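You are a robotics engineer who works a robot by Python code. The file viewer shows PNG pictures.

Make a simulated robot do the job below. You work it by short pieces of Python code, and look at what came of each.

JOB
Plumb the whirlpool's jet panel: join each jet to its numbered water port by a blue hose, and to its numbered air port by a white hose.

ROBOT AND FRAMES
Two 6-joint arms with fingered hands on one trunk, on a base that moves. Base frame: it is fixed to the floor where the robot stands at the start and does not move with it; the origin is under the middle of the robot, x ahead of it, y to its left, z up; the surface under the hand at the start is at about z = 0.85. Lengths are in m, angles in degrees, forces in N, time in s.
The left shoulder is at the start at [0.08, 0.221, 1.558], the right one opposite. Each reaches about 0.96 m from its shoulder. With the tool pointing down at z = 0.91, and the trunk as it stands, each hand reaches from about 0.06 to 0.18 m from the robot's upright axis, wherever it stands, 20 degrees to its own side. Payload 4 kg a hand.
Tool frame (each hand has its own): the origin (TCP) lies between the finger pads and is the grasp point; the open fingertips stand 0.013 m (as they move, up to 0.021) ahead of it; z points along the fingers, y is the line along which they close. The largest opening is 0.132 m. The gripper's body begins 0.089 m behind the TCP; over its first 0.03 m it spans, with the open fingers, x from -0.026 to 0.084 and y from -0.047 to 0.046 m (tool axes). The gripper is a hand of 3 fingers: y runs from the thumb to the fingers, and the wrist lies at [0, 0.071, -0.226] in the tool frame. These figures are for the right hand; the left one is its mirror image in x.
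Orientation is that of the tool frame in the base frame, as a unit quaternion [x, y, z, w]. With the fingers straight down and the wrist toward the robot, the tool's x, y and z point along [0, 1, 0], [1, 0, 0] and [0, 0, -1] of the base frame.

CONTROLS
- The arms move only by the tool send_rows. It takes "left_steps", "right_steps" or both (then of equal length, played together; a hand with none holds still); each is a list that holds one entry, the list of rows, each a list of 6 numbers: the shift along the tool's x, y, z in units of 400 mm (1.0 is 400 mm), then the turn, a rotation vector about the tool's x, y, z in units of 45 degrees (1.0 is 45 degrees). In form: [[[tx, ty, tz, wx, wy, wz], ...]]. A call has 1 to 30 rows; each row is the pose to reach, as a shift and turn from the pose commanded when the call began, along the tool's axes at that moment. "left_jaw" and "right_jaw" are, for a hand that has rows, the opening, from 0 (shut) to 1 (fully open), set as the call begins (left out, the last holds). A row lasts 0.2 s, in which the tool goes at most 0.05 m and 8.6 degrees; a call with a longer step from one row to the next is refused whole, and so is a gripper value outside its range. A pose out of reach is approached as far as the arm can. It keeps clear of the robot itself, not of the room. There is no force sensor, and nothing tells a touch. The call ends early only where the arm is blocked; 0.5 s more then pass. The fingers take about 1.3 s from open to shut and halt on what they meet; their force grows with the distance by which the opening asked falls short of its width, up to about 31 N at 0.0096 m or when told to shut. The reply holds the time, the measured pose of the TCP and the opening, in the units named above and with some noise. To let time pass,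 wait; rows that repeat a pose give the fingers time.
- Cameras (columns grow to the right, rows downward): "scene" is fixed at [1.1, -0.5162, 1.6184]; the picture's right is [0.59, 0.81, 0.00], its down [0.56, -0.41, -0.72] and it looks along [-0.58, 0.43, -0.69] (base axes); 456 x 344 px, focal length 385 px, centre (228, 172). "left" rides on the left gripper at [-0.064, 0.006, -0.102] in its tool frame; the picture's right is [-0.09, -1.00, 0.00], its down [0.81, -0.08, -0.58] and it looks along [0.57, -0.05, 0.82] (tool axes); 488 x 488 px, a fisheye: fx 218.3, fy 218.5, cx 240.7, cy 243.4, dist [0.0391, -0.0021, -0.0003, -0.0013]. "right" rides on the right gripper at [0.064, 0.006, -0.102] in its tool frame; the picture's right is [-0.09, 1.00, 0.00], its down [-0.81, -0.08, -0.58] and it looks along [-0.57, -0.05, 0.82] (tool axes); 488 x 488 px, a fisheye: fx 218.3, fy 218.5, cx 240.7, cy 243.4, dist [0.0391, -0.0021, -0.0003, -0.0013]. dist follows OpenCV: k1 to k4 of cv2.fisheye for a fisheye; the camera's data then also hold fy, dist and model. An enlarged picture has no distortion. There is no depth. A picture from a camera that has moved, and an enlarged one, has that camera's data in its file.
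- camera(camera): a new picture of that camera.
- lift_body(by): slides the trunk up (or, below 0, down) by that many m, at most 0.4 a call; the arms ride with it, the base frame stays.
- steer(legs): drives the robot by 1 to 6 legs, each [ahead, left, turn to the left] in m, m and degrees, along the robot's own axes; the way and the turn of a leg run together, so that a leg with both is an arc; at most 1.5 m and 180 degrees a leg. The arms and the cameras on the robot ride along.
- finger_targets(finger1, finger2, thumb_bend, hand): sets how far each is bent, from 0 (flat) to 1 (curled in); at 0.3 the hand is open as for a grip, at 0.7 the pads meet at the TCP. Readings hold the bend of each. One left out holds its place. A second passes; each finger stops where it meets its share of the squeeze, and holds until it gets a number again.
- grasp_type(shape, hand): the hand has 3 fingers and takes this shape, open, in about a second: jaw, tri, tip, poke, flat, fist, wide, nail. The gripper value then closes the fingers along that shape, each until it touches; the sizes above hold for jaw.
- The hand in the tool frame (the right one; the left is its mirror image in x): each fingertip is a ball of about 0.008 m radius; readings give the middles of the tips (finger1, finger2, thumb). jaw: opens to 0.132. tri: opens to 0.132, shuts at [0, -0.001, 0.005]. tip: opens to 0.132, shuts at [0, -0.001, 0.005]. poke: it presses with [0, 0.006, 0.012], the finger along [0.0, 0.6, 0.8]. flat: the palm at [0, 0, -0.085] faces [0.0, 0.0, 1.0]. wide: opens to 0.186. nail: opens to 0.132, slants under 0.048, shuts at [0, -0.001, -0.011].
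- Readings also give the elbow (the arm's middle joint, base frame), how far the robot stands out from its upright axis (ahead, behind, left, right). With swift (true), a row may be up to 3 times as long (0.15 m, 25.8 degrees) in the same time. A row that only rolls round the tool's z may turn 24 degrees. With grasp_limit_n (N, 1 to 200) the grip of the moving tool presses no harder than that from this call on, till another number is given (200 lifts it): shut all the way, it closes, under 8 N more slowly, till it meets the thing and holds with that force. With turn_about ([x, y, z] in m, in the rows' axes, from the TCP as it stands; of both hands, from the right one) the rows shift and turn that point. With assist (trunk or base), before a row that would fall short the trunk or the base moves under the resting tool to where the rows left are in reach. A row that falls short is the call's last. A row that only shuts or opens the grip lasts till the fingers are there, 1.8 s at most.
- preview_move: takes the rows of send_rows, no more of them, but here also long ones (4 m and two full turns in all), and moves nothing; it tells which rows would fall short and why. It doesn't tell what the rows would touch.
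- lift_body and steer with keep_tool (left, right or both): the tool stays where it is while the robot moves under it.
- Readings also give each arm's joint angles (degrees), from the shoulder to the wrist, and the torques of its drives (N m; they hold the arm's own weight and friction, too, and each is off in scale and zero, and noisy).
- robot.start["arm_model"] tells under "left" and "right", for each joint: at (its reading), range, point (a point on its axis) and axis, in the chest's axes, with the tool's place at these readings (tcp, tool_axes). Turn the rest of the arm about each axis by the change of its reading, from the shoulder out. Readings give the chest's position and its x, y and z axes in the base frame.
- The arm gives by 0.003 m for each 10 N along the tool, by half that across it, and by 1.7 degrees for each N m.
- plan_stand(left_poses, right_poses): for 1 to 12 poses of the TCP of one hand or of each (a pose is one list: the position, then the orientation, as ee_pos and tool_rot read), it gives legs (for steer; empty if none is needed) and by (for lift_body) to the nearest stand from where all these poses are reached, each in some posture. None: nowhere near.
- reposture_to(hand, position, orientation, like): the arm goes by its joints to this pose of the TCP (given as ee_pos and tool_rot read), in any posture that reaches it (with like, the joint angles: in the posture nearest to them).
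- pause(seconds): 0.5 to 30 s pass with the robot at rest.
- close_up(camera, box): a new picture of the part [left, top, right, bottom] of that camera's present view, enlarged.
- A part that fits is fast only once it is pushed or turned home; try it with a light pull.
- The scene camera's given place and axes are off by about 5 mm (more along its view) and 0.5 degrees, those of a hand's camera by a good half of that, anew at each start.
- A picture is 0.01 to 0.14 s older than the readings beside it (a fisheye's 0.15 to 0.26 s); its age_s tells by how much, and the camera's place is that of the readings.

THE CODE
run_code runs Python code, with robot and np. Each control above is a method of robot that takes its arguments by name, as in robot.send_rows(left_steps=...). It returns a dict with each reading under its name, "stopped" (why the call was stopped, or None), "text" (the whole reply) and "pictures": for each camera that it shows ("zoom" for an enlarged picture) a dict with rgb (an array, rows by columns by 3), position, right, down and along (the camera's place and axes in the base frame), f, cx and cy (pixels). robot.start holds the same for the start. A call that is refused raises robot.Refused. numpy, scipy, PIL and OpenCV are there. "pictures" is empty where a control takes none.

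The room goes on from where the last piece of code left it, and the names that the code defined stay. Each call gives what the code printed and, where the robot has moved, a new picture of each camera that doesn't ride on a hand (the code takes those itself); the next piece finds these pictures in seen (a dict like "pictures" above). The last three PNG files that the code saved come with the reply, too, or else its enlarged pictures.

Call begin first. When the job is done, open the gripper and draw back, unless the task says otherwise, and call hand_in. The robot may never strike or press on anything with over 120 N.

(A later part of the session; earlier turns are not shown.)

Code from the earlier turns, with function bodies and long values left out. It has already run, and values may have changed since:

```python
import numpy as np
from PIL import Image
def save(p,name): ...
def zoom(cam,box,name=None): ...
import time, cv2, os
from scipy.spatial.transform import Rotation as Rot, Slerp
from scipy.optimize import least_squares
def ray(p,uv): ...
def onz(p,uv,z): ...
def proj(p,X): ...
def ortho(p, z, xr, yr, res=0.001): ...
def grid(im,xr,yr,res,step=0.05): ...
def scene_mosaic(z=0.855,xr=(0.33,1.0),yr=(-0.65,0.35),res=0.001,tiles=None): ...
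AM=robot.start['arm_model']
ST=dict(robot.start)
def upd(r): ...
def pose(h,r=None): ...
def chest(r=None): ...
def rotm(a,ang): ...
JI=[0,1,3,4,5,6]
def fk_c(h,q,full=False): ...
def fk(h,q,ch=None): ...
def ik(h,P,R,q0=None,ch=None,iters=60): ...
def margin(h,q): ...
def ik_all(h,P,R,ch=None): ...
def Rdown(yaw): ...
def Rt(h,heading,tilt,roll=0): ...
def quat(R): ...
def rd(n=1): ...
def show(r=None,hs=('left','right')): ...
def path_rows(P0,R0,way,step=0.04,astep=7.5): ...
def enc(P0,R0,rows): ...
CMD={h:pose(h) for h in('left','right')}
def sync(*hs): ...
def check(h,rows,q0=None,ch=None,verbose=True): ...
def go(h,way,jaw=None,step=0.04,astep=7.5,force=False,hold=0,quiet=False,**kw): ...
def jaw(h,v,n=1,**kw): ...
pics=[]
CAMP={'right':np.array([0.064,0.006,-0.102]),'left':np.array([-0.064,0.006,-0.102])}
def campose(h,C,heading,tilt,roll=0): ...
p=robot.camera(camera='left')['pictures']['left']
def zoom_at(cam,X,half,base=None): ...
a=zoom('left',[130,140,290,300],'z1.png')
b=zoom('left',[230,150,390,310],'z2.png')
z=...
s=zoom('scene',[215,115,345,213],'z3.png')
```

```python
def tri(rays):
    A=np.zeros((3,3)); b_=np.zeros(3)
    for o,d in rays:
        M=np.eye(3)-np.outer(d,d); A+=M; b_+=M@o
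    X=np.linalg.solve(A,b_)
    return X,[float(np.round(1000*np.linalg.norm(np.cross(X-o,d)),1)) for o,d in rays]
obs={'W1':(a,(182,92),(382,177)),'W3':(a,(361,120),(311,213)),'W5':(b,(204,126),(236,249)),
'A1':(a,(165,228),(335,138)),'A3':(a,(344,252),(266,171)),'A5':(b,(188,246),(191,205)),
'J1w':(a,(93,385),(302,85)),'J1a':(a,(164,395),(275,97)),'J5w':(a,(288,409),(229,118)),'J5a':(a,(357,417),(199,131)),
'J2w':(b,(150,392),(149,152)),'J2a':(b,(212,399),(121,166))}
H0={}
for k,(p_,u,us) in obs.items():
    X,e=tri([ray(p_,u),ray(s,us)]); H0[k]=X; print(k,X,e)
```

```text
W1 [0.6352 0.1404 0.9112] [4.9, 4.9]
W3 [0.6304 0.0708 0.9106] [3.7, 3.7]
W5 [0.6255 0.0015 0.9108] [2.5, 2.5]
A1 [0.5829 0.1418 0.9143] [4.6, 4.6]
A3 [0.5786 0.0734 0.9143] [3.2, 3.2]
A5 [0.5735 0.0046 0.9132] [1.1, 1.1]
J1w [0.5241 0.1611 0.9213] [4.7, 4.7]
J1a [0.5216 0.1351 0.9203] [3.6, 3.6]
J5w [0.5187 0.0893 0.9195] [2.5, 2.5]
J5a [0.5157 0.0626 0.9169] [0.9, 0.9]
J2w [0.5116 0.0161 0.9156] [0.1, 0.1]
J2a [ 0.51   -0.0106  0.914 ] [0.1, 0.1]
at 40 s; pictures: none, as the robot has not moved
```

```python
H={}
def lin(p,q,t): return p+(q-p)*t
w1=onz(a,(182,92),0.895); w5=onz(b,(204,126),0.895); a1=onz(a,(165,228),0.895); a5=onz(b,(188,246),0.895)
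for i in range(5):
    H['W%d'%(i+1)]=lin(w1,w5,i/4); H['A%d'%(i+1)]=lin(a1,a5,i/4)
jw1=onz(a,(93,385),0.9); jw4=onz(b,(319,412),0.9); ja1=onz(a,(164,395),0.9); ja4=onz(b,(378,419),0.9)
for i,j in enumerate('31524'):
    H['J%sw'%j]=lin(jw1,jw4,(i-1)/3); H['J%sa'%j]=lin(ja1,ja4,(i-1)/3)
def patch(p,X,half=0.010,res=0.0001,ex=np.array([0,-1.,0]),ey=np.array([-1.,0,0])):
    n=int(round(half/res)); g=np.arange(-n,n+1)*res
    G=np.asarray(X)+g[None,:,None]*ex+g[:,None,None]*ey
    uv=proj(p,G).astype(np.float32)
    Hh,W=p['rgb'].shape[:2]
    inside=(uv[...,0].min()>=0)&(uv[...,0].max()<W)&(uv[...,1].min()>=0)&(uv[...,1].max()<Hh)
    return cv2.remap(p['rgb'],uv[...,0],uv[...,1],cv2.INTER_CUBIC),G,inside
def find_hole(p,X,half=0.012,rr=(0.0028,0.0055)):
    im,G,ins=patch(p,X,half)
    if not ins: return None
    g=cv2.GaussianBlur(im.max(2).astype(np.float32),(0,0),2)
    lo=np.percentile(g,2); hi=np.percentile(g,50)
    m=(g<lo+0.45*(hi-lo)).astype(np.uint8)
    cs,_=cv2.findContours(m,cv2.RETR_EXTERNAL,cv2.CHAIN_APPROX_NONE)
    best=None; n=im.shape[0]//2
    for c in cs:
        c=c[:,0].astype(float)
        if len(c)<60: continue
        A=np.c_[2*c,np.ones(len(c))]; s_=np.linalg.lstsq(A,(c**2).sum(1),rcond=None)[0]
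        r=np.sqrt(s_[2]+s_[0]**2+s_[1]**2); e=np.std(np.linalg.norm(c-s_[:2],axis=1))
        if rr[0]<r*1e-4<rr[1] and e<2.0 and (best is None or e<best[2]): best=(s_[:2],r,e)
    if best is None: return None
    Xc=np.asarray(X)+(best[0][0]-n)*1e-4*np.array([0,-1.,0])+(best[0][1]-n)*1e-4*np.array([-1.,0,0])
    return Xc,best[1]*1e-4,best[2]
VIEWS=[]
def survey(h,targets,half=75):
    rd()
    base=robot.camera(camera=h)['pictures'][h]
    for X in targets:
        z=zoom_at(h,X,half,base)
        VIEWS.append(dict(h=h,p=z,pose=pose(h),vid=ST['time']))
T=[np.array([0.575,0.15,0.9]),np.array([0.565,0.0,0.9])]
survey('left',T)
for C,hd,tl in (([0.56,0.20,1.10],0,35),([0.56,-0.04,1.10],0,35),([0.48,0.08,1.10],0,55),([0.66,0.08,1.12],0,15),([0.57,0.2,1.12],40,30),([0.55,0.1,1.1],-30,40)):
    try:
        go('left',campose('left',C,hd,tl)); survey('left',T)
    except RuntimeError as e: print(e)
for v in VIEWS:
    f={k:find_hole(v['p'],X) for k,X in H.items()}
    print(v['vid'],[(k,round(x[1]*2000,1)) for k,x in f.items() if x])
```

```text
NOTE ["left joints allow a turn about the tool's z of: [260.0, -70.0]"]
left at [0.5671 0.1927 0.9814] err mm [ 1.  -1.3  1.7] ang 0.4 gap 0.1855 q [  7.  -4.  98.  47. -72.  63.]
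NOTE ["left joints allow a turn about the tool's z of: [300.0, -40.0]"]
left at [ 0.564  -0.0468  0.9835] err mm [-2.1 -0.8  3.8] ang 0.1 gap 0.1855 q [-29.   3.  90.  28. -49.  96.]
NOTE ["left joints allow a turn about the tool's z of: [300.0, -30.0]"]
left at [0.5279 0.0733 0.9927] err mm [ 1.1 -0.7  3.6] ang 0.3 gap 0.1856 q [-16. -16. 101.  50. -35.  57.]
NOTE ["left joints allow a turn about the tool's z of: [70.0, -60.0]"]
left at [0.6243 0.0742 1.0081] err mm [-0.3  0.2  3.2] ang 0.5 gap 0.1856 q [ -9.  16.  83.  38. -80.  93.]
NOTE ["left joints allow a turn about the tool's z of: [110.0, -30.0]"]
left at [0.5702 0.1926 1.0003] err mm [-0.3  0.   0.6] ang 0.3 gap 0.1856 q [ -7.  -4. 102.  12. -51. 123.]
NOTE ["left joints allow a turn about the tool's z of: [230.0, -100.0]"]
left at [0.5599 0.0863 0.9823] err mm [-1.4 -0.2  1.6] ang 0.5 gap 0.1856 q [  0.   1.  91.  54. -85.  42.]
40.9 [('W1', np.float64(9.0)), ('A1', np.float64(7.2)), ('W2', np.float64(8.9)), ('A2', np.float64(7.2)), ('J3a', np.float64(6.8)), ('J1w', np.float64(8.7)), ('J1a', np.float64(6.7)), ('J5w', np.float64(8.5))]
40.9 [('W3', np.float64(8.9)), ('A3', np.float64(7.2)), ('W4', np.float64(8.9)), ('A4', np.float64(7.2)), ('W5', np.float64(8.9)), ('A5', np.float64(7.2)), ('J5a', np.float64(6.6)), ('J2w', np.float64(8.6)), ('J2a', np.float64(6.7)), ('J4w', np.float64(8.5)), ('J4a', np.float64(6.7))]
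42.7 [('W1', np.float64(9.0)), ('A1', np.float64(7.2)), ('W2', np.float64(9.0)), ('A2', np.float64(7.2)), ('A3', np.float64(7.2)), ('J1w', np.float64(8.6)), ('J1a', np.float64(6.7)), ('J5w', np.float64(8.6))]
42.7 [('W3', np.float64(8.8)), ('A3', np.float64(7.2)), ('W4', np.float64(8.8)), ('A4', np.float64(7.2)), ('W5', np.float64(8.8)), ('J5a', np.float64(6.4)), ('J4a', np.float64(6.9))]
44.9 [('W1', np.float64(8.9)), ('W2', np.float64(8.7)), ('W3', np.float64(8.6)), ('A3', np.float64(7.2)), ('W4', np.float64(8.5)), ('A4', np.float64(7.1)), ('W5', np.float64(8.4)), ('A5', np.float64(7.1)), ('J3w', np.float64(8.8)), ('J3a', np.float64(6.6)), ('J5w', np.float64(8.5)), ('J5a', np.float64(6.5)), ('J2w', np.float64(8.3)), ('J2a', np.float64(6.2)), ('J4w', np.float64(8.2)), ('J4a', np.float64(6.4))]
44.9 [('A3', np.float64(7.3)), ('W4', np.float64(9.0)), ('A4', np.float64(7.3)), ('W5', np.float64(9.0)), ('A5', np.float64(7.2)), ('J5a', np.float64(6.8)), ('J2w', np.float64(8.6)), ('J2a', np.float64(6.7))]
46.9 [('W1', np.float64(9.0)), ('A1', np.float64(7.2)), ('W2', np.float64(9.0)), ('A2', np.float64(7.2)), ('J1w', np.float64(8.7)), ('J1a', np.float64(6.8)), ('J5w', np.float64(8.7))]
46.9 [('W3', np.float64(9.0)), ('W4', np.float64(9.0)), ('A4', np.float64(7.2)), ('W5', np.float64(9.0)), ('A5', np.float64(7.2)), ('J5a', np.float64(6.8)), ('J2w', np.float64(8.6)), ('J2a', np.float64(6.7)), ('J4w', np.float64(8.6))]
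49.2 [('W1', np.float64(8.9)), ('A1', np.float64(7.1)), ('W2', np.float64(8.8)), ('A2', np.float64(7.0)), ('J3w', np.float64(8.5)), ('J3a', np.float64(6.6)), ('J1w', np.float64(8.4)), ('J1a', np.float64(6.5)), ('J5w', np.float64(8.3))]
49.2 [('W3', np.float64(8.8)), ('A3', np.float64(7.0)), ('W4', np.float64(8.7)), ('A4', np.float64(7.0)), ('W5', np.float64(8.8)), ('A5', np.float64(7.0)), ('J5a', np.float64(6.5)), ('J2w', np.float64(8.3)), ('J2a', np.float64(6.5)), ('J4w', np.float64(8.3)), ('J4a', np.float64(6.6))]
52.3 [('W1', np.float64(8.9)), ('A1', np.float64(7.1)), ('W2', np.float64(8.8)), ('A2', np.float64(7.1)), ('A3', np.float64(7.1)), ('A4', np.float64(7.1)), ('J1w', np.float64(8.5)), ('J1a', np.float64(6.6))]
52.3 [('A3', np.float64(7.1)), ('W4', np.float64(8.7)), ('A4', np.float64(7.1)), ('W5', np.float64(8.6)), ('A5', np.float64(6.9)), ('J5a', np.float64(6.3)), ('J2w', np.float64(8.2)), ('J2a', np.float64(6.4))]
55.4 [('W1', np.float64(8.9)), ('A1', np.float64(7.1)), ('A2', np.float64(7.2)), ('J1w', np.float64(8.6)), ('J1a', np.float64(6.6))]
55.4 [('W4', np.float64(9.0)), ('A4', np.float64(7.2)), ('W5', np.float64(9.0)), ('A5', np.float64(7.2)), ('J2w', np.float64(8.6)), ('J2a', np.float64(6.7)), ('J4w', np.float64(8.6))]
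at 55 s; pictures: scene, 093_zoom.png, 097_zoom.png, 098_zoom.png
```

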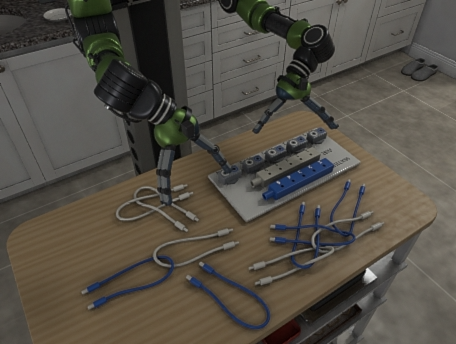

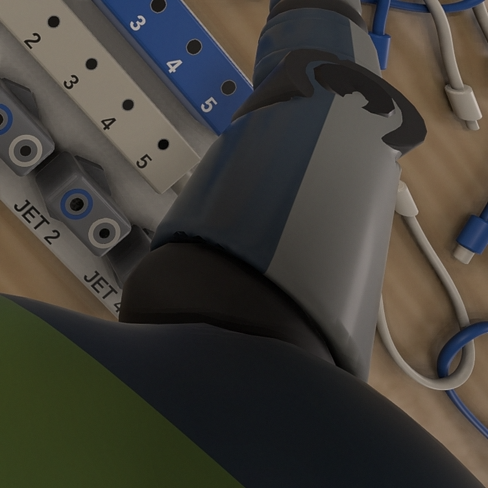

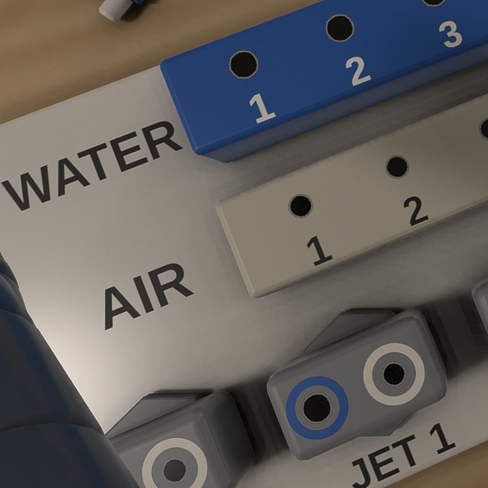

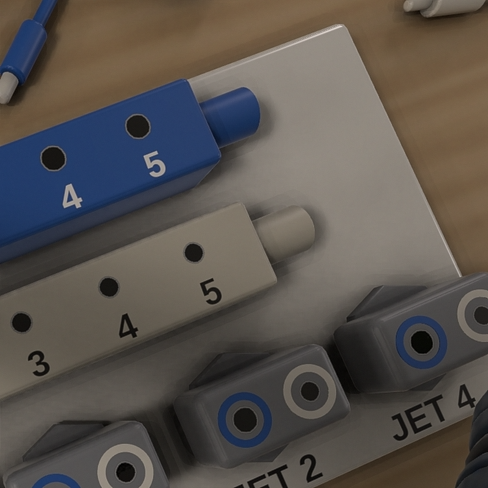

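```python
def go(h,way,jaw=None,step=0.04,astep=7.5,force=False,hold=0,quiet=False,**kw):
    if isinstance(way,tuple): way=[way]
    P0,R0=CMD[h]
    rows=path_rows(P0,R0,way,step,astep); rows+= [rows[-1]]*hold
    ok,q,w,mj=check(h,rows,verbose=False)
    if (not ok or mj>45) and not force:
        check(h,rows); raise RuntimeError('path not feasible')
    r=None
    for i in range(0,len(rows),30):
        part=rows[i:i+30]; a={h+'_steps':[enc(*CMD[h],part)]}
        if jaw is not None and i==0: a[h+'_jaw']=float(jaw)
        r=upd(robot.send_rows(**a,**kw))
        CMD[h]=part[-1]
        extra=[l for l in r['text'].split('\n') if l.split(':')[0] not in robot.start and 'allow a turn' not in l]
        if extra: print('NOTE',extra)
        P,R=pose(h)
        far=np.linalg.norm(P-part[-1][0])>0.012 or np.degrees(Rot.from_matrix(R.T@part[-1][1]).magnitude())>5
        if r['stopped'] or far:
            print('STOPPED',r['stopped'],P,part[-1][0]); sync(h); raise RuntimeError('stopped')
    if not quiet:
        P,R=pose(h); print(h,'at',P,'err mm',np.round((P-way[-1][0])*1000,1),'ang %.1f'%np.degrees(Rot.from_matrix(R.T@way[-1][1]).magnitude()),'gap',ST[h+'_finger_gap'],'q',np.round(np.array(ST[h+'_joint angles'])[JI]))
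    return r
go('left',([0.58,0.36,1.08],Rt('left',0,35)))
upd(robot.grasp_type(shape='wide',hand='right'))
for C,hd,tl in (([0.56,-0.04,1.11],0,35),([0.56,0.12,1.10],0,35),([0.48,0.05,1.10],0,55),([0.66,0.05,1.12],0,15),([0.57,0.0,1.12],-35,30),([0.55,0.05,1.1],35,40),([0.56,-0.02,1.12],75,45)):
    try:
        go('right',campose('right',C,hd,tl)); survey('right',T)
    except RuntimeError as e: print(e)
go('right',([0.58,-0.30,1.08],Rt('right',0,35)))
SV=[zoom('scene',[205,140,285,200]),zoom('scene',[265,120,345,180]),zoom('scene',[250,145,330,205])]
```

```text
left at [0.5778 0.3622 1.0801] err mm [-2.2  2.2  0.1] ang 0.3 gap 0.1856 q [ 30.   7. 102.  52. -98.  60.]
right at [ 0.5674 -0.0346  0.9886] err mm [ 1.3 -0.6 -1.1] ang 0.3 gap 0.186 q [-18.  -1.  96.  35. -56.  86.]
right at [0.5642 0.1277 0.9799] err mm [-1.9  1.7  0.2] ang 0.3 gap 0.186 q [-38.  10.  81.  19. -43. 107.]
right at [0.5276 0.0569 0.991 ] err mm [0.8 0.9 1.9] ang 0.4 gap 0.186 q [-38.  -7.  93.  16. -24.  96.]
right at [0.6231 0.0574 1.0049] err mm [-1.5  1.4 -0. ] ang 0.4 gap 0.186 q [-23.  23.  74.  33. -69. 103.]
right at [0.567  0.0078 1.0002] err mm [-2.8  0.3  0.5] ang 0.4 gap 0.186 q [-34.   6.  91. -10. -50. 151.]
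right at [0.5588 0.0639 0.9824] err mm [-1.3 -0.5  1.7] ang 0.3 gap 0.186 q [-20.   6.  84.  52. -72.  51.]
right at [0.5588 0.0075 1.0031] err mm [-2.4 -0.   0.5] ang 0.1 gap 0.186 q [  -6.   20.   67.   52. -112.   13.]
right at [ 0.5783 -0.3013  1.0805] err mm [-1.7 -1.3  0.5] ang 0.2 gap 0.186 q [ 22.   4. 106.  50. -94.  65.]
at 78 s; pictures: scene, 138_zoom.png, 139_zoom.png, 140_zoom.png
```

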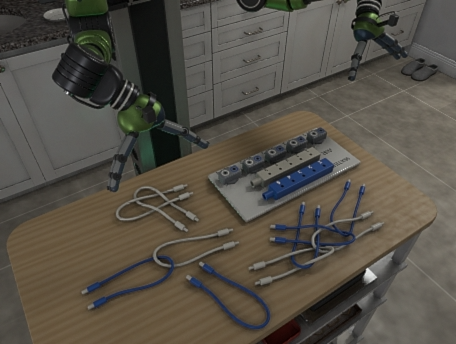

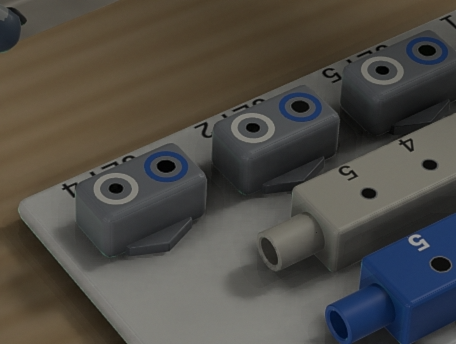

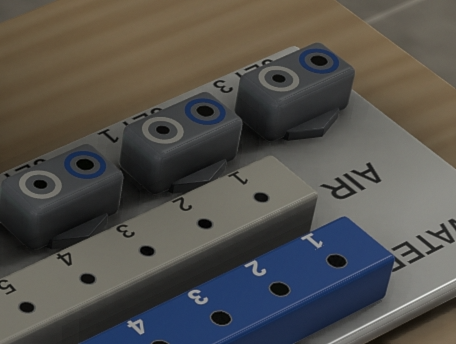

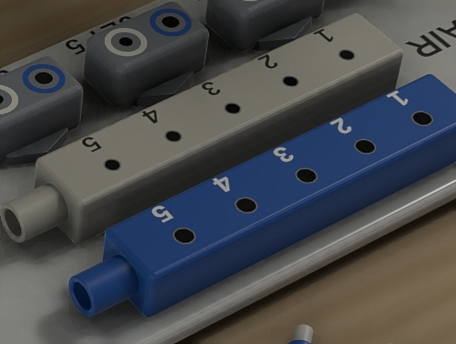

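```python
CAL={'left':np.zeros(6),'right':np.zeros(6),'scene':np.zeros(6)}
def corr(p,c):
    A=np.array([p['right'],p['down'],p['along']]).T
    U,_,Vt=np.linalg.svd(A); A=U@Vt
    q=dict(p); q['position']=np.array(p['position'])+A@c[:3]
    A=A@Rot.from_rotvec(c[3:]).as_matrix()
    q['right'],q['down'],q['along']=A.T
    return q
keys=sorted(H)
def detect():
    O=[]
    for i,v in enumerate(VIEWS):
        pc=corr(v['p'],CAL[v['h']])
        for k,X in H.items():
            f=find_hole(pc,X)
            if f and (f[1]>0.0039)==(k[0]=='W' or k[-1]=='w'): O.append((i,k,proj(pc,f[0]),f[1]))
    return O
def bundle(O):
    nv=len(VIEWS)
    def unpack(x):
        return {'left':x[:6],'right':x[6:12]},dict(zip(keys,x[12:72].reshape(-1,3))),x[72:].reshape(nv,6)
    def res(x):
        c,Hh,dv=unpack(x); out=[]
        pcs=[corr(v['p'],c[v['h']]+dv[i]) for i,v in enumerate(VIEWS)]
        for i,k,uv,_ in O: out.append((proj(pcs[i],Hh[k])-uv)/0.4)
        out=[np.concatenate(out),(dv/([0.0004]*3+[0.0012]*3)).ravel(),x[:12]/(([0.003]*3+[0.005]*3)*2)]
        return np.concatenate(out)
    x0=np.r_[CAL['left'],CAL['right'],np.array([H[k] for k in keys]).ravel(),np.zeros(nv*6)]
    s_=least_squares(res,x0,x_scale=1e-3,loss='soft_l1',max_nfev=15)
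    cov=np.linalg.inv(s_.jac.T@s_.jac)
    return unpack(s_.x),s_,np.sqrt(np.diag(cov))
for it in range(2):
    O=detect(); (c,Hh,dv),s_,sd=bundle(O)
    CAL.update(c); H.update(Hh)
    print(len(O),'rms px',0.4*np.sqrt(np.mean(s_.fun[:2*len(O)]**2)),'dv',dv.std(0))
print(CAL,sd[:12])
for i,k in enumerate(keys): print(k,H[k],sd[12+3*i:15+3*i],sum(o[1]==k for o in O),'dia %.1f'%(2000*np.mean([o[3] for o in O if o[1]==k])))
```

```text
227 rms px 0.5126492606041102 dv [0.0009 0.0011 0.0007 0.0003 0.0003 0.0003]
226 rms px 0.2883965529378975 dv [0.0007 0.0009 0.0007 0.0003 0.0003 0.0002]
{'left': array([-0.0003,  0.0009,  0.0003, -0.0041,  0.0012,  0.0012]), 'right': array([-0.0004, -0.002 , -0.0024,  0.    ,  0.0005, -0.0009]), 'scene': array([0., 0., 0., 0., 0., 0.])} [0.0006 0.0007 0.0015 0.002  0.0014 0.0016 0.0006 0.0007 0.0015 0.0016 0.0014 0.0017]
A1 [0.581  0.1429 0.897 ] [0.0006 0.0005 0.0014] 10 dia 7.1
A2 [0.579  0.1069 0.8969] [0.0006 0.0005 0.0014] 12 dia 7.1
A3 [0.5769 0.071  0.8968] [0.0006 0.0005 0.0014] 15 dia 7.1
A4 [0.5748 0.035  0.8966] [0.0006 0.0005 0.0014] 16 dia 7.1
A5 [ 0.5727 -0.001   0.8965] [0.0006 0.0005 0.0014] 14 dia 7.0
J1a [0.5146 0.1388 0.8968] [0.0006 0.0005 0.0014] 12 dia 6.7
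J1w [0.5162 0.1668 0.8969] [0.0006 0.0006 0.0014] 12 dia 8.6
J2a [ 0.5054 -0.0172  0.896 ] [0.0006 0.0005 0.0014] 14 dia 6.7
J2w [0.507  0.0109 0.8962] [0.0006 0.0005 0.0014] 14 dia 8.6
J3a [0.5195 0.2161 0.898 ] [0.0006 0.0007 0.0015] 8 dia 6.6
J3w [0.5217 0.2431 0.8988] [0.0008 0.001  0.0016] 5 dia 8.6
J4a [ 0.502  -0.0936  0.8978] [0.001  0.0011 0.0019] 5 dia 6.6
J4w [ 0.5026 -0.0665  0.897 ] [0.0006 0.0006 0.0015] 7 dia 8.5
J5a [0.51   0.061  0.8963] [0.0006 0.0005 0.0014] 11 dia 6.7
J5w [0.5116 0.0888 0.8965] [0.0006 0.0005 0.0014] 8 dia 8.6
W1 [0.6351 0.1398 0.8974] [0.0006 0.0006 0.0014] 14 dia 8.8
W2 [0.633  0.1038 0.8973] [0.0006 0.0005 0.0014] 12 dia 8.7
W3 [0.631  0.0679 0.8969] [0.0006 0.0005 0.0014] 8 dia 8.7
W4 [0.6288 0.0319 0.8969] [0.0006 0.0005 0.0014] 14 dia 8.7
W5 [ 0.6267 -0.0042  0.8967] [0.0006 0.0005 0.0014] 15 dia 8.7
at 78 s; pictures: none, as the robot has not moved
```

```python
LOC={}
for i in range(5):
    LOC['A%d'%(i+1)]=(0,0.072-0.036*i); LOC['W%d'%(i+1)]=(0.0541,0.072-0.036*i)
for i,j in enumerate('31524'):
    LOC['J%sw'%j]=(-0.0662,0.156-0.078*i+0.014); LOC['J%sa'%j]=(-0.0662,0.156-0.078*i-0.014)
def lay(x): 
    c_,s2=np.cos(x[2]),np.sin(x[2]); return {k:np.array([x[0]+c_*u-s2*v,x[1]+s2*u+c_*v,0.8967]) for k,(u,v) in LOC.items()}
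ks=[k for k in keys if k not in('J3w','J3a','J4a','J4w')]
f=least_squares(lambda x:np.concatenate([(lay(x)[k]-H[k])[:2] for k in ks]),[0.577,0.071,-0.058])
HR=lay(f.x); PAN=f.x; print(PAN,np.degrees(PAN[2]))
print({k:np.round((HR[k]-H[k])*1000,1).tolist() for k in keys})
L=[]
for i in range(8):
    rd(); L.append(np.r_[ST['right_ee_pos'],ST['right_tool_rot'],ST['chest position']])
print(np.array(L))
go('right',campose('right',[0.66,-0.22,1.06],0,35)); rd()
base=robot.camera(camera='right')['pictures']['right']; save(base,'right.png')
pz=corr(zoom_at('right',[0.675,-0.22,0.857],80,base),CAL['right'])
im=grid(ortho(pz,0.857,(0.60,0.74),(-0.33,-0.13),0.0002),(0.60,0.74),(-0.33,-0.13),0.0002,0.01)
Image.fromarray(im).save('z1.png')
```

```text
[ 0.5769  0.071  -0.0586] -3.357436532987084
{'A1': [0.1, -0.1, -0.3], 'A2': [0.0, -0.0, -0.2], 'A3': [-0.0, -0.0, -0.1], 'A4': [-0.0, 0.0, 0.1], 'A5': [0.0, 0.1, 0.2], 'J1a': [-0.1, -0.1, -0.1], 'J1w': [-0.1, -0.1, -0.2], 'J2a': [0.0, 0.2, 0.7], 'J2w': [0.0, 0.1, 0.5], 'J3a': [-0.4, 0.5, -1.3], 'J3w': [-1.0, 1.4, -2.1], 'J4a': [-1.1, -1.3, -1.1], 'J4w': [-0.2, -0.4, -0.3], 'J5a': [0.0, -0.1, 0.4], 'J5w': [0.0, -0.0, 0.2], 'W1': [0.1, -0.1, -0.7], 'W2': [0.1, -0.0, -0.6], 'W3': [-0.1, -0.1, -0.2], 'W4': [-0.0, 0.0, -0.2], 'W5': [-0.0, 0.1, -0.0]}
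[[ 0.5782 -0.3012  1.0805  0.954   0.001   0.301   0.001   0.0036  0.      1.5583]
 [ 0.5782 -0.3011  1.0804  0.954   0.      0.3     0.001   0.0037  0.      1.5583]
 [ 0.5782 -0.3011  1.0804  0.954   0.      0.3     0.001   0.0037  0.      1.5583]
 [ 0.5782 -0.3011  1.0804  0.954   0.      0.3     0.001   0.0037  0.      1.5583]
 [ 0.5782 -0.3011  1.0804  0.954   0.      0.3     0.001   0.0037  0.      1.5583]
 [ 0.5782 -0.3011  1.0804  0.954   0.      0.3     0.001   0.0037  0.      1.5583]
 [ 0.5782 -0.3011  1.0804  0.954   0.      0.3     0.001   0.0037  0.      1.5583]
 [ 0.5782 -0.3011  1.0804  0.954   0.      0.3     0.001   0.0037  0.      1.5583]]
right at [ 0.6648 -0.2139  0.9404] err mm [-1.3  0.1  0.7] ang 0.2 gap 0.186 q [  8.  13.  71.  50. -66.  55.]
at 84 s; pictures: scene, right.png, z1.png
```

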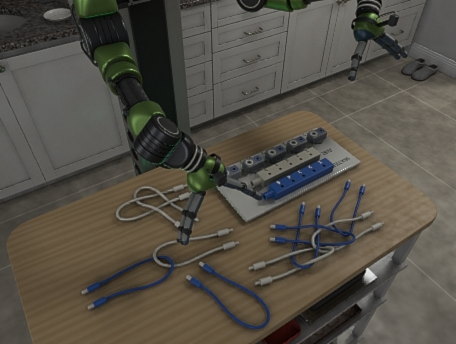

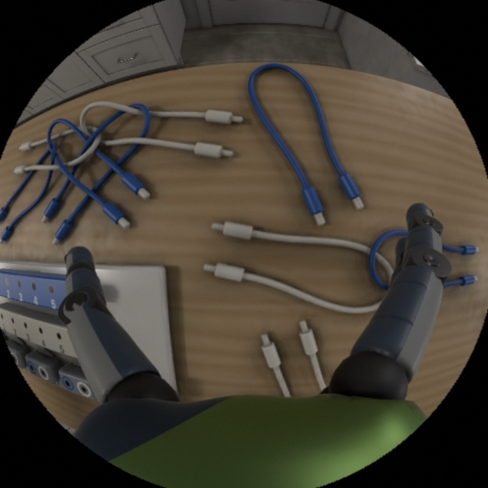

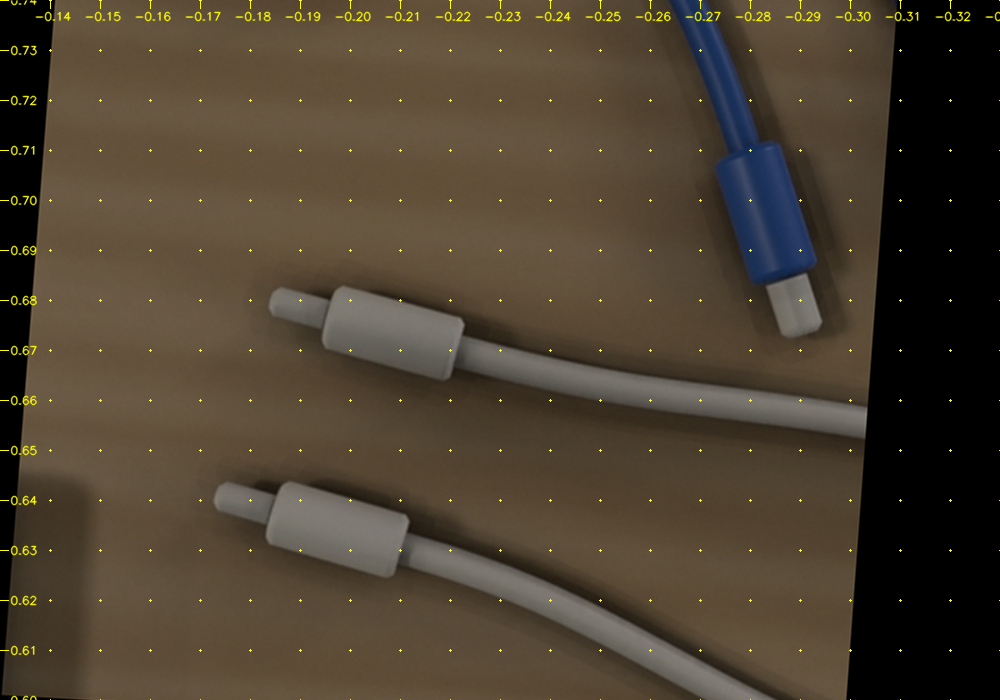

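```python
go('right',([0.60,-0.22,1.08],Rt('right',0,35)))
upd(robot.grasp_type(shape='jaw',hand='right'))
pics=[]
for f1,f2,t in ((0,0,0),(0.15,0.15,0.15),(0.3,0.45,0.45),(0.8,0.6,0.6),(0.9,0.63,0.63),(1.0,0.66,0.66),(1.0,1.0,0.3),(0.3,0.3,1.0)):
    r=upd(robot.finger_targets(finger1=f1,finger2=f2,thumb_bend=t,hand='right'))
    r=rd()
    print((f1,f2,t),r['right_finger_gap'],r['right_bend'],r['right_fingertips'])
    pics.append(robot.camera(camera='right')['pictures']['right']['rgb'][100:450,50:440])
Image.fromarray(np.vstack([np.hstack(pics[:4]),np.hstack(pics[4:])])).save('a.png')
```

```text
right at [ 0.5977 -0.2193  1.0795] err mm [-2.3  0.7 -0.5] ang 0.1 gap 0.186 q [ 10.   3. 107.  46. -85.  73.]
(0, 0, 0) 0.1922 [0.01, 0.01, 0.09] [[0.0112, 0.1032, -0.0126], [-0.0126, 0.1034, -0.0131], [-0.0004, -0.1035, -0.0152]]
(0.15, 0.15, 0.15) 0.166 [0.15, 0.15, 0.08] [[0.0124, 0.0904, -0.0032], [-0.0117, 0.0894, -0.0028], [-0.0005, -0.091, -0.0035]]
(0.3, 0.45, 0.45) 0.1107 [0.3, 0.45, 0.45] [[0.0114, 0.0741, 0.0037], [-0.0123, 0.0497, 0.0058], [0.0, -0.0519, 0.0038]]
(0.8, 0.6, 0.6) 0.0091 [0.8, 0.6, 0.6] [[0.0123, -0.0078, -0.0079], [-0.0122, 0.0256, 0.0059], [0.0002, -0.0259, 0.0046]]
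(0.9, 0.63, 0.63) 0.0171 [0.9, 0.63, 0.62] [[0.0129, -0.0175, -0.0254], [-0.0124, 0.02, 0.0049], [0.0005, -0.0206, 0.0036]]
(1.0, 0.66, 0.66) 0.0343 [1.0, 0.66, 0.65] [[0.0113, -0.0219, -0.0425], [-0.012, 0.0152, 0.0057], [-0.0004, -0.0157, 0.004]]
(1.0, 1.0, 0.3) 0.0575 [1.0, 0.98, 0.24] [[0.0113, -0.0219, -0.0425], [-0.0117, -0.0216, -0.0395], [-0.0009, -0.075, 0.005]]
(0.3, 0.3, 1.0) 0.0224 [0.47, 0.46, 1.0] [[0.0125, 0.0451, 0.0052], [-0.0113, 0.047, 0.0053], [0.0005, 0.0273, -0.0264]]
at 100 s; pictures: scene, a.png
```

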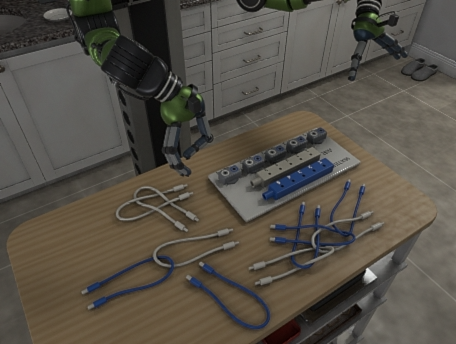

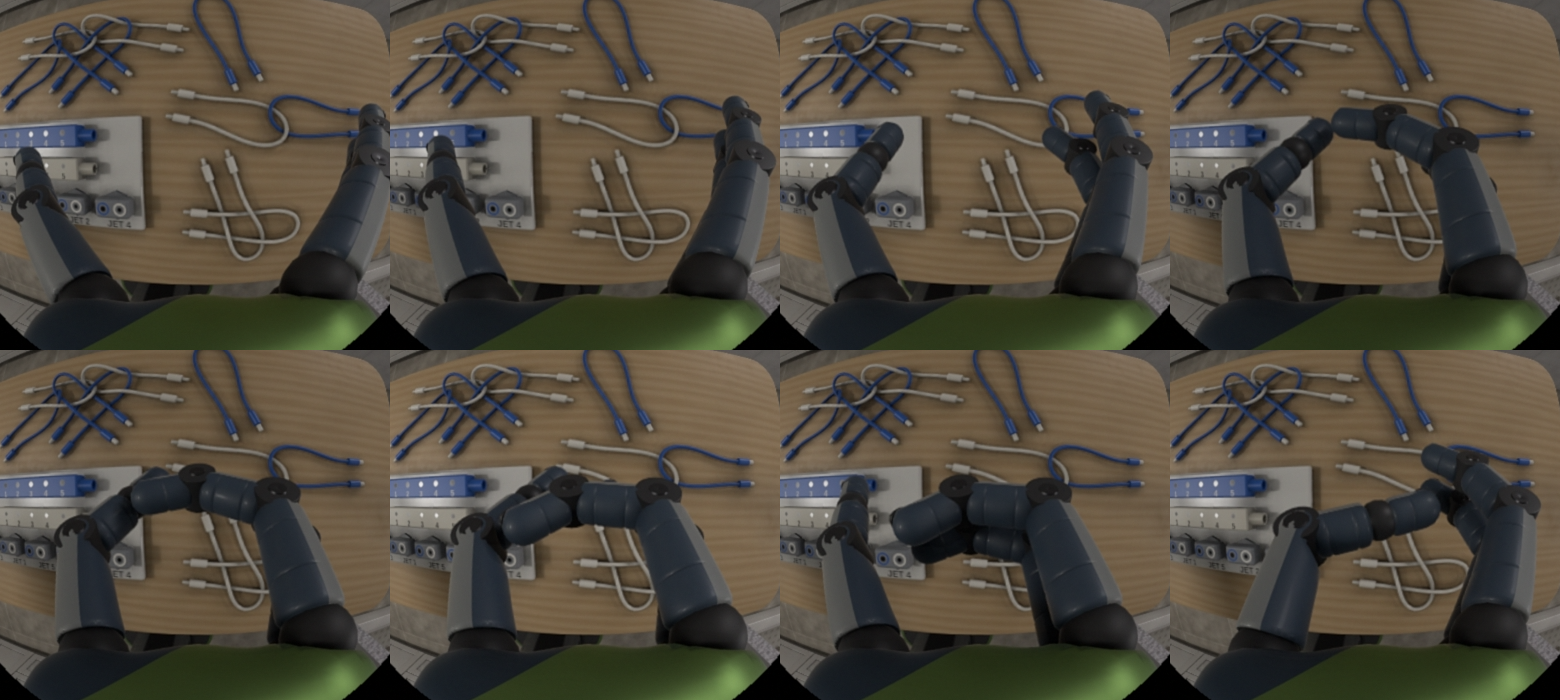

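```python
upd(robot.grasp_type(shape='jaw',hand='right'))
def gframe(h,a):
    c=1 if h=='right' else -1
    n=np.array([-0.429*c,0.903,0]); n/=np.linalg.norm(n); m=np.array([-n[1]*c,n[0]*c,0])
    z=np.array([0,0,1.]); a=np.radians(a)
    d=z*np.cos(a)-m*np.sin(a); u=z*np.sin(a)+m*np.cos(a)   # u points down at pick-up
    return np.array([-0.006*c,0,0.004]),n,d,u
def hv(deg): return np.array([np.cos(np.radians(deg)),np.sin(np.radians(deg)),0])
DOWN=np.array([0,0,-1.])
def R_from(d,u,dw,uw):
    dw=np.asarray(dw,float); dw=dw/np.linalg.norm(dw); uw=np.asarray(uw,float); uw=uw-dw*(uw@dw); uw/=np.linalg.norm(uw)
    u=u-d*(u@d); u=u/np.linalg.norm(u)
    return np.array([dw,uw,np.cross(dw,uw)]).T@np.array([d,u,np.cross(d,u)])
def pick_pose(h,X,head,a):
    P0,n,d,u=gframe(h,a); R=R_from(d,u,hv(head),DOWN); return np.asarray(X)-R@P0,R
def ins_pose(h,X,head,a):
    # head = direction from the plug toward the camera side
    P0,n,d,u=gframe(h,a); R=R_from(d,u,DOWN,-hv(head)); return np.asarray(X)-R@P0,R
def ik_fast(h,P,R,ch=None):
    best=None
    for q5,q6,q7 in ((40,-60,70),(-40,-60,-70),(140,60,110),(-140,60,-110),(0,40,150),(0,40,-150),(0,-60,150),(0,-60,-150)):
        q,e=ik(h,P,R,[0,20,0,70,q5,q6,q7],ch,30)
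        if e<1e-3 and (best is None or margin(h,q)>margin(h,best)): best=q
    return best
t0=time.time()
c0,C0=chest()
for dz in (0,-0.12,-0.25):
    ch=(c0+[0,0,dz],C0)
    for X in ([0.55,-0.25,0.858],[0.72,-0.25,0.858],[0.72,0.05,0.858]):
        out=[]
        for hd in range(-180,180,30):
            q=ik_fast('right',*pick_pose('right',X,hd,30),ch); out.append('%4d:%s'%(hd,'--' if q is None else '%2d'%margin('right',q)))
        print('pick',dz,X[:2],' '.join(out))
    for X in ([0.51,0.2,0.915],[0.6,0.07,0.915],[0.51,-0.08,0.915]):
        out=[]
        for hd in range(-180,180,30):
            q=ik_fast('right',*ins_pose('right',X,hd,30),ch); out.append('%4d:%s'%(hd,'--' if q is None else '%2d'%margin('right',q)))
        print('ins ',dz,X[:2],' '.join(out))
print(time.time()-t0)
```

```text
pick 0 [0.55, -0.25] -180:-- -150:-- -120:--  -90:33  -60:38  -30:58    0:58   30:31   60:--   90:--  120:--  150:--
pick 0 [0.72, -0.25] -180:-- -150:-- -120:--  -90:--  -60:--  -30:22    0:--   30:--   60:--   90:--  120:--  150:--
pick 0 [0.72, 0.05] -180:-- -150:-- -120:--  -90:--  -60:--  -30:--    0:--   30:--   60:--   90:--  120:--  150:--
ins  0 [0.51, 0.2] -180:-- -150:50 -120:60  -90: 8  -60:39  -30:--    0:--   30:--   60:--   90:--  120:--  150:--
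ins  0 [0.6, 0.07] -180:37 -150:62 -120:48  -90:36  -60:--  -30:--    0:--   30:--   60:--   90:--  120:--  150:--
ins  0 [0.51, -0.08] -180:39 -150:54 -120: 3  -90:39  -60:40  -30:23    0:--   30:--   60:--   90:--  120:--  150:12
pick -0.12 [0.55, -0.25] -180:-- -150:-- -120:34  -90:33  -60:35  -30:46    0:46   30:16   60:--   90: 3  120:--  150:--
pick -0.12 [0.72, -0.25] -180:-- -150:-- -120:--  -90:--  -60:36  -30:68    0:53   30:30   60:--   90:--  120:--  150:--
pick -0.12 [0.72, 0.05] -180:-- -150:-- -120:--  -90:--  -60:--  -30:37    0:54   30:45   60:--   90:--  120:--  150:--
ins  -0.12 [0.51, 0.2] -180:14 -150:38 -120:57  -90: 8  -60:31  -30:38    0:--   30:--   60:--   90:--  120:--  150:--
ins  -0.12 [0.6, 0.07] -180:25 -150:52 -120:37  -90:18  -60:39  -30:--    0:--   30:--   60:--   90:--  120:--  150: 4
ins  -0.12 [0.51, -0.08] -180:28 -150:33 -120:11  -90:28  -60:29  -30: 9    0:--   30:--   60:--   90:--  120:--  150: 1
pick -0.25 [0.55, -0.25] -180: 6 -150: 7 -120:19  -90:28  -60:33  -30:25    0:28   30: 2   60:--   90:--  120:--  150:--
pick -0.25 [0.72, -0.25] -180:-- -150:-- -120:--  -90:29  -60:51  -30:53    0:38   30:14   60: 3   90:--  120:--  150:--
pick -0.25 [0.72, 0.05] -180:-- -150:-- -120:--  -90:--  -60:31  -30:57    0:59   30:38   60:17   90:--  120:--  150:--
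ins  -0.25 [0.51, 0.2] -180: 3 -150:26 -120:41  -90:13  -60:24  -30:26    0:13   30:--   60:--   90:--  120:--  150:--
ins  -0.25 [0.6, 0.07] -180:14 -150:37 -120:32  -90:11  -60:34  -30:18    0:--   30:--   60:--   90:--  120:--  150:--
ins  -0.25 [0.51, -0.08] -180:16 -150:16 -120:16  -90:23  -60:17  -30: 0    0:--   30:--   60:--   90:--  120:--  150:--
60.20514702796936
at 101 s; pictures: scene
```

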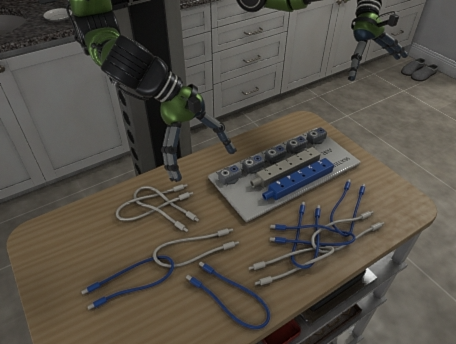

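```python
def _prep(h):
    m=AM[h]; g={}
    g['o']=np.array(m['point'][1]); g['e']=np.array(m['point'][3]); g['w']=np.array(m['point'][5])
    g['Rt']=Rot.from_matrix(np.array(m['tool_axes']).T).as_matrix(); g['wt']=g['Rt'].T@(g['w']-np.array(m['tcp']))
    g['ax']=[np.array(a)/max(np.linalg.norm(a),1e-9) for a in m['axis']]; g['p1']=np.array(m['point'][0]); g['at']=np.array(m['at'])
    g['rg']=np.array(m['range'])
    return g
GA={h:_prep(h) for h in AM}
def wrap(a): return (a+180)%360-180
def ika(h,P,R,ch=None):
    c,C=ch or chest(); g=GA[h]; ax=g['ax']; at=g['at']
    Pc=C.T@(np.asarray(P)-c); Rc=C.T@R; W=Pc+Rc@g['wt']
    v=W-g['p1']; a1=ax[0]; ex=np.array([1.,0,0]); ex=ex-a1*(ex@a1); ex/=np.linalg.norm(ex)
    t1=np.arctan2(np.cross(ex,v)@a1,ex@v); R1=rotm(a1,t1)
    Wp=R1.T@v+g['p1']-g['o']
    u=g['e']-g['o']; f=g['w']-g['e']; L1=np.hypot(u[0],u[2]); L2=np.hypot(f[0],f[2]); D=np.hypot(Wp[0],Wp[2])
    cs=(D*D-L1*L1-L2*L2)/(2*L1*L2)
    if abs(cs)>1: return []
    el=np.arccos(cs); au=np.arctan2(Wp[2],Wp[0])-np.arctan2(L2*np.sin(el),L1+L2*np.cos(el))
    au0=np.arctan2(u[2],u[0]); el0=np.arctan2(f[2],f[0])-au0
    t2=au-au0; t4=el-el0
    R3=R1@rotm(ax[1],t2+t4)
    M=R3.T@Rc@g['Rt'].T@rotm(ax[5],np.radians(at[5]))  # = R5(q5) R6(q6) R7'(q7), about the forearm axis
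    a5=ax[4]; a6=ax[5]; a7=rotm(a6,-np.radians(at[5]))@ax[6]
    B=np.array([np.cross(a6,a5),a6,a5]).T; N=B.T@M@B; sg=np.sign(a7@a5)
    q6=np.arccos(np.clip(N[2,2],-1,1)); q5=np.arctan2(N[1,2],N[0,2]); q7=np.arctan2(N[2,1],-N[2,0])
    out=[]
    for k in (0,1):
        q=np.degrees([t1,t2,0,t4,q5+k*np.pi,q6*(1-2*k),sg*(q7+k*np.pi)]); q[[0,1,3]]+=at[[0,1,3]]; out.append(wrap(q))
    return out
for h in('left','right'): print(ST[h+'_joint angles'],ika(h,*pose(h)))
def best(h,P,R,ch=None):
    s_=[q for q in ika(h,P,R,ch) if margin(h,q)>0]
    return s_
im=scene_mosaic(res=0.0007,xr=(0.33,0.92),yr=(-0.58,0.32))
Image.fromarray(im).save('m.png')
a=zoom('scene',[135,235,205,288],'z1.png'); b=zoom('scene',[280,205,360,265],'z2.png')
```

```text
[29.9, 7.4, 0.0, 101.5, 51.8, -98.3, 60.1] [array([  29.5793,    7.686 ,    0.    ,  100.8899, -128.2976,   97.7754, -119.8279]), array([ 29.5793,   7.686 ,   0.    , 100.8899,  51.7024, -97.7754,  60.1721])]
[10.4, 3.1, 0.0, 106.8, 45.5, -85.1, 72.8] [array([  10.3266,    3.5943,    0.    ,  105.9758, -134.5612,   85.1085, -107.1959]), array([ 10.3266,   3.5943,   0.    , 105.9758,  45.4388, -85.1085,  72.8041])]
at 101 s; pictures: m.png, z1.png, z2.png
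```

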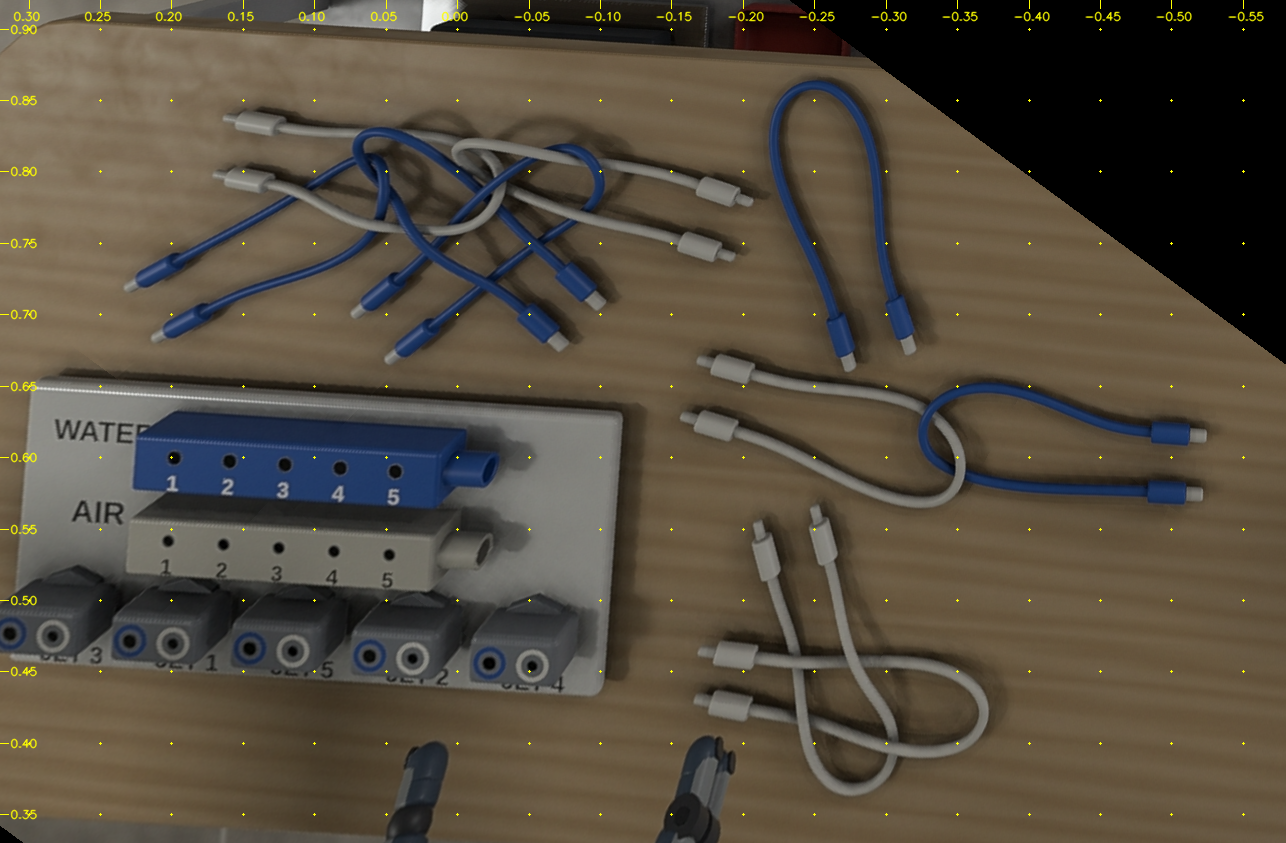

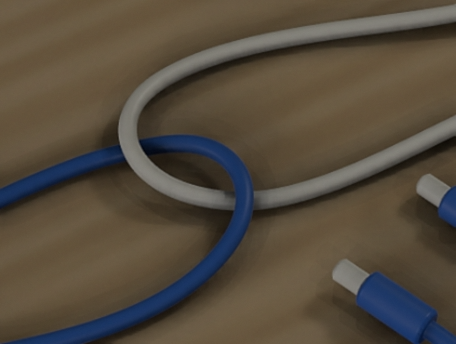

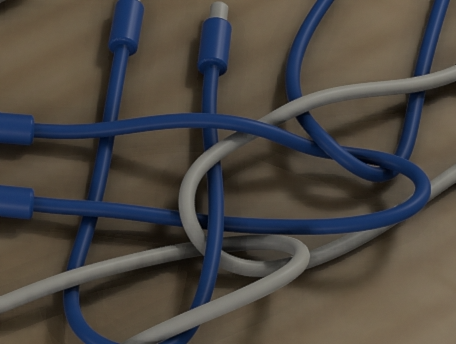

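```python
# scene camera calibration from the holes
SO=[]
init={'J4w':(0,(166,166)),'J4a':(0,(116,188)),'J2w':(0,(300,106)),'J2a':(0,(253,127)),'J5w':(0,(427,49)),'J5a':(0,(382,70)),'A5':(0,(368,193)),'W5':(0,(440,264)),
'J3w':(1,(319,61)),'J3a':(1,(279,78)),'J1w':(1,(205,111)),'A1':(1,(261,197)),'W1':(1,(337,261)),'W3':(2,(306,175))}
for k,(i,uv) in init.items():
    X=onz(SV[i],uv,0.8967); f=find_hole(SV[i],X,0.008,(0.0025,0.0055))
    SO.append((SV[i],proj(SV[i],f[0]) if f else np.array(uv,float),HR[k]))
# plug centres seen by the hand camera, against the scene mosaic
base_s=robot.camera(camera='scene')['pictures']['scene']
def res(x):
    return np.concatenate([(proj(corr(p,x),X)-uv)/1.0 for p,uv,X in SO]+[x/([0.005,0.005,0.008]+[0.009]*3)])
f=least_squares(res,np.zeros(6),x_scale=1e-3); CAL['scene']=f.x; print(f.x,np.round(f.fun,1))
_zoom0=zoom
def zoom(cam,box,name=None):
    p=corr(_zoom0(cam,box,name),CAL[cam]); return p
def cam(c): return corr(robot.camera(camera=c)['pictures'][c],CAL[c])
def zoom_at(c,X,half,base=None,name=None):
    p=base or cam(c)
    u,v=proj(p,X); W=p['rgb'].shape[1]; H_=p['rgb'].shape[0]
    hv_=half*H_/W
    u=min(max(u,half),W-half); v=min(max(v,hv_),H_-hv_)
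    return zoom(c,[int(round(u-half)),int(round(v-hv_)),int(round(u+half)),int(round(v+hv_))],name)
def fing(h,**k):
    r=upd(robot.finger_targets(hand=h,**k)); return r
fing('right',finger1=1.0,finger2=0.67,thumb_bend=0.66); rd()
print(ST['right_bend'],ST['right_fingertips'])
P,R=pose('right')
z=zoom('right',[100,140,400,440])
def plane_im(p,O,ex,ey,w,h_,res):
    gx=np.arange(-w,w,res); gy=np.arange(-h_,h_,res)
    G=np.asarray(O)+gx[None,:,None]*ex+gy[:,None,None]*ey
    uv=proj(p,G).astype(np.float32)
    im=cv2.remap(p['rgb'],uv[...,0],uv[...,1],cv2.INTER_CUBIC)
    return im
im=plane_im(z,P+R@[0.006,0,-0.04],R[:,1],-R[:,2],0.09,0.07,0.0002)
im=np.clip(im*1.6,0,255).astype(np.uint8)
for yy in np.arange(-0.08,0.081,0.01):
    for zz in np.arange(-0.1,0.021,0.01):
        cv2.circle(im,(int((yy+0.09)/0.0002),int((0.03-zz)/0.0002)),2 if abs(yy)>1e-6 and abs(zz)>1e-6 else 3,(255,255,0),-1)
Image.fromarray(im).save('a.png')
save(z,'z1.png')
zz=zoom_at('scene',P+R@[0,0,-0.06],60,name='z2.png')
```

```text
[-0.0014  0.0023 -0.0004 -0.0107 -0.0059 -0.0057] [-0.   0.   0.   0.  -0.1  0.2 -0.   0.  -0.1  0.  -0.1  0.  -0.   0.1  0.2 -0.3  0.  -0.1  0.  -0.  -0.   0.1  0.1 -0.   0.   0.1 -0.1 -0.1 -0.3
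  0.5 -0.  -1.2 -0.7 -0.6]
[0.84, 0.67, 0.66] [[0.0119, -0.0155, -0.0133], [-0.0114, 0.0133, 0.005], [0.0006, -0.0171, 0.0046]]
at 103 s; pictures: scene, a.png, z1.png, z2.png
```

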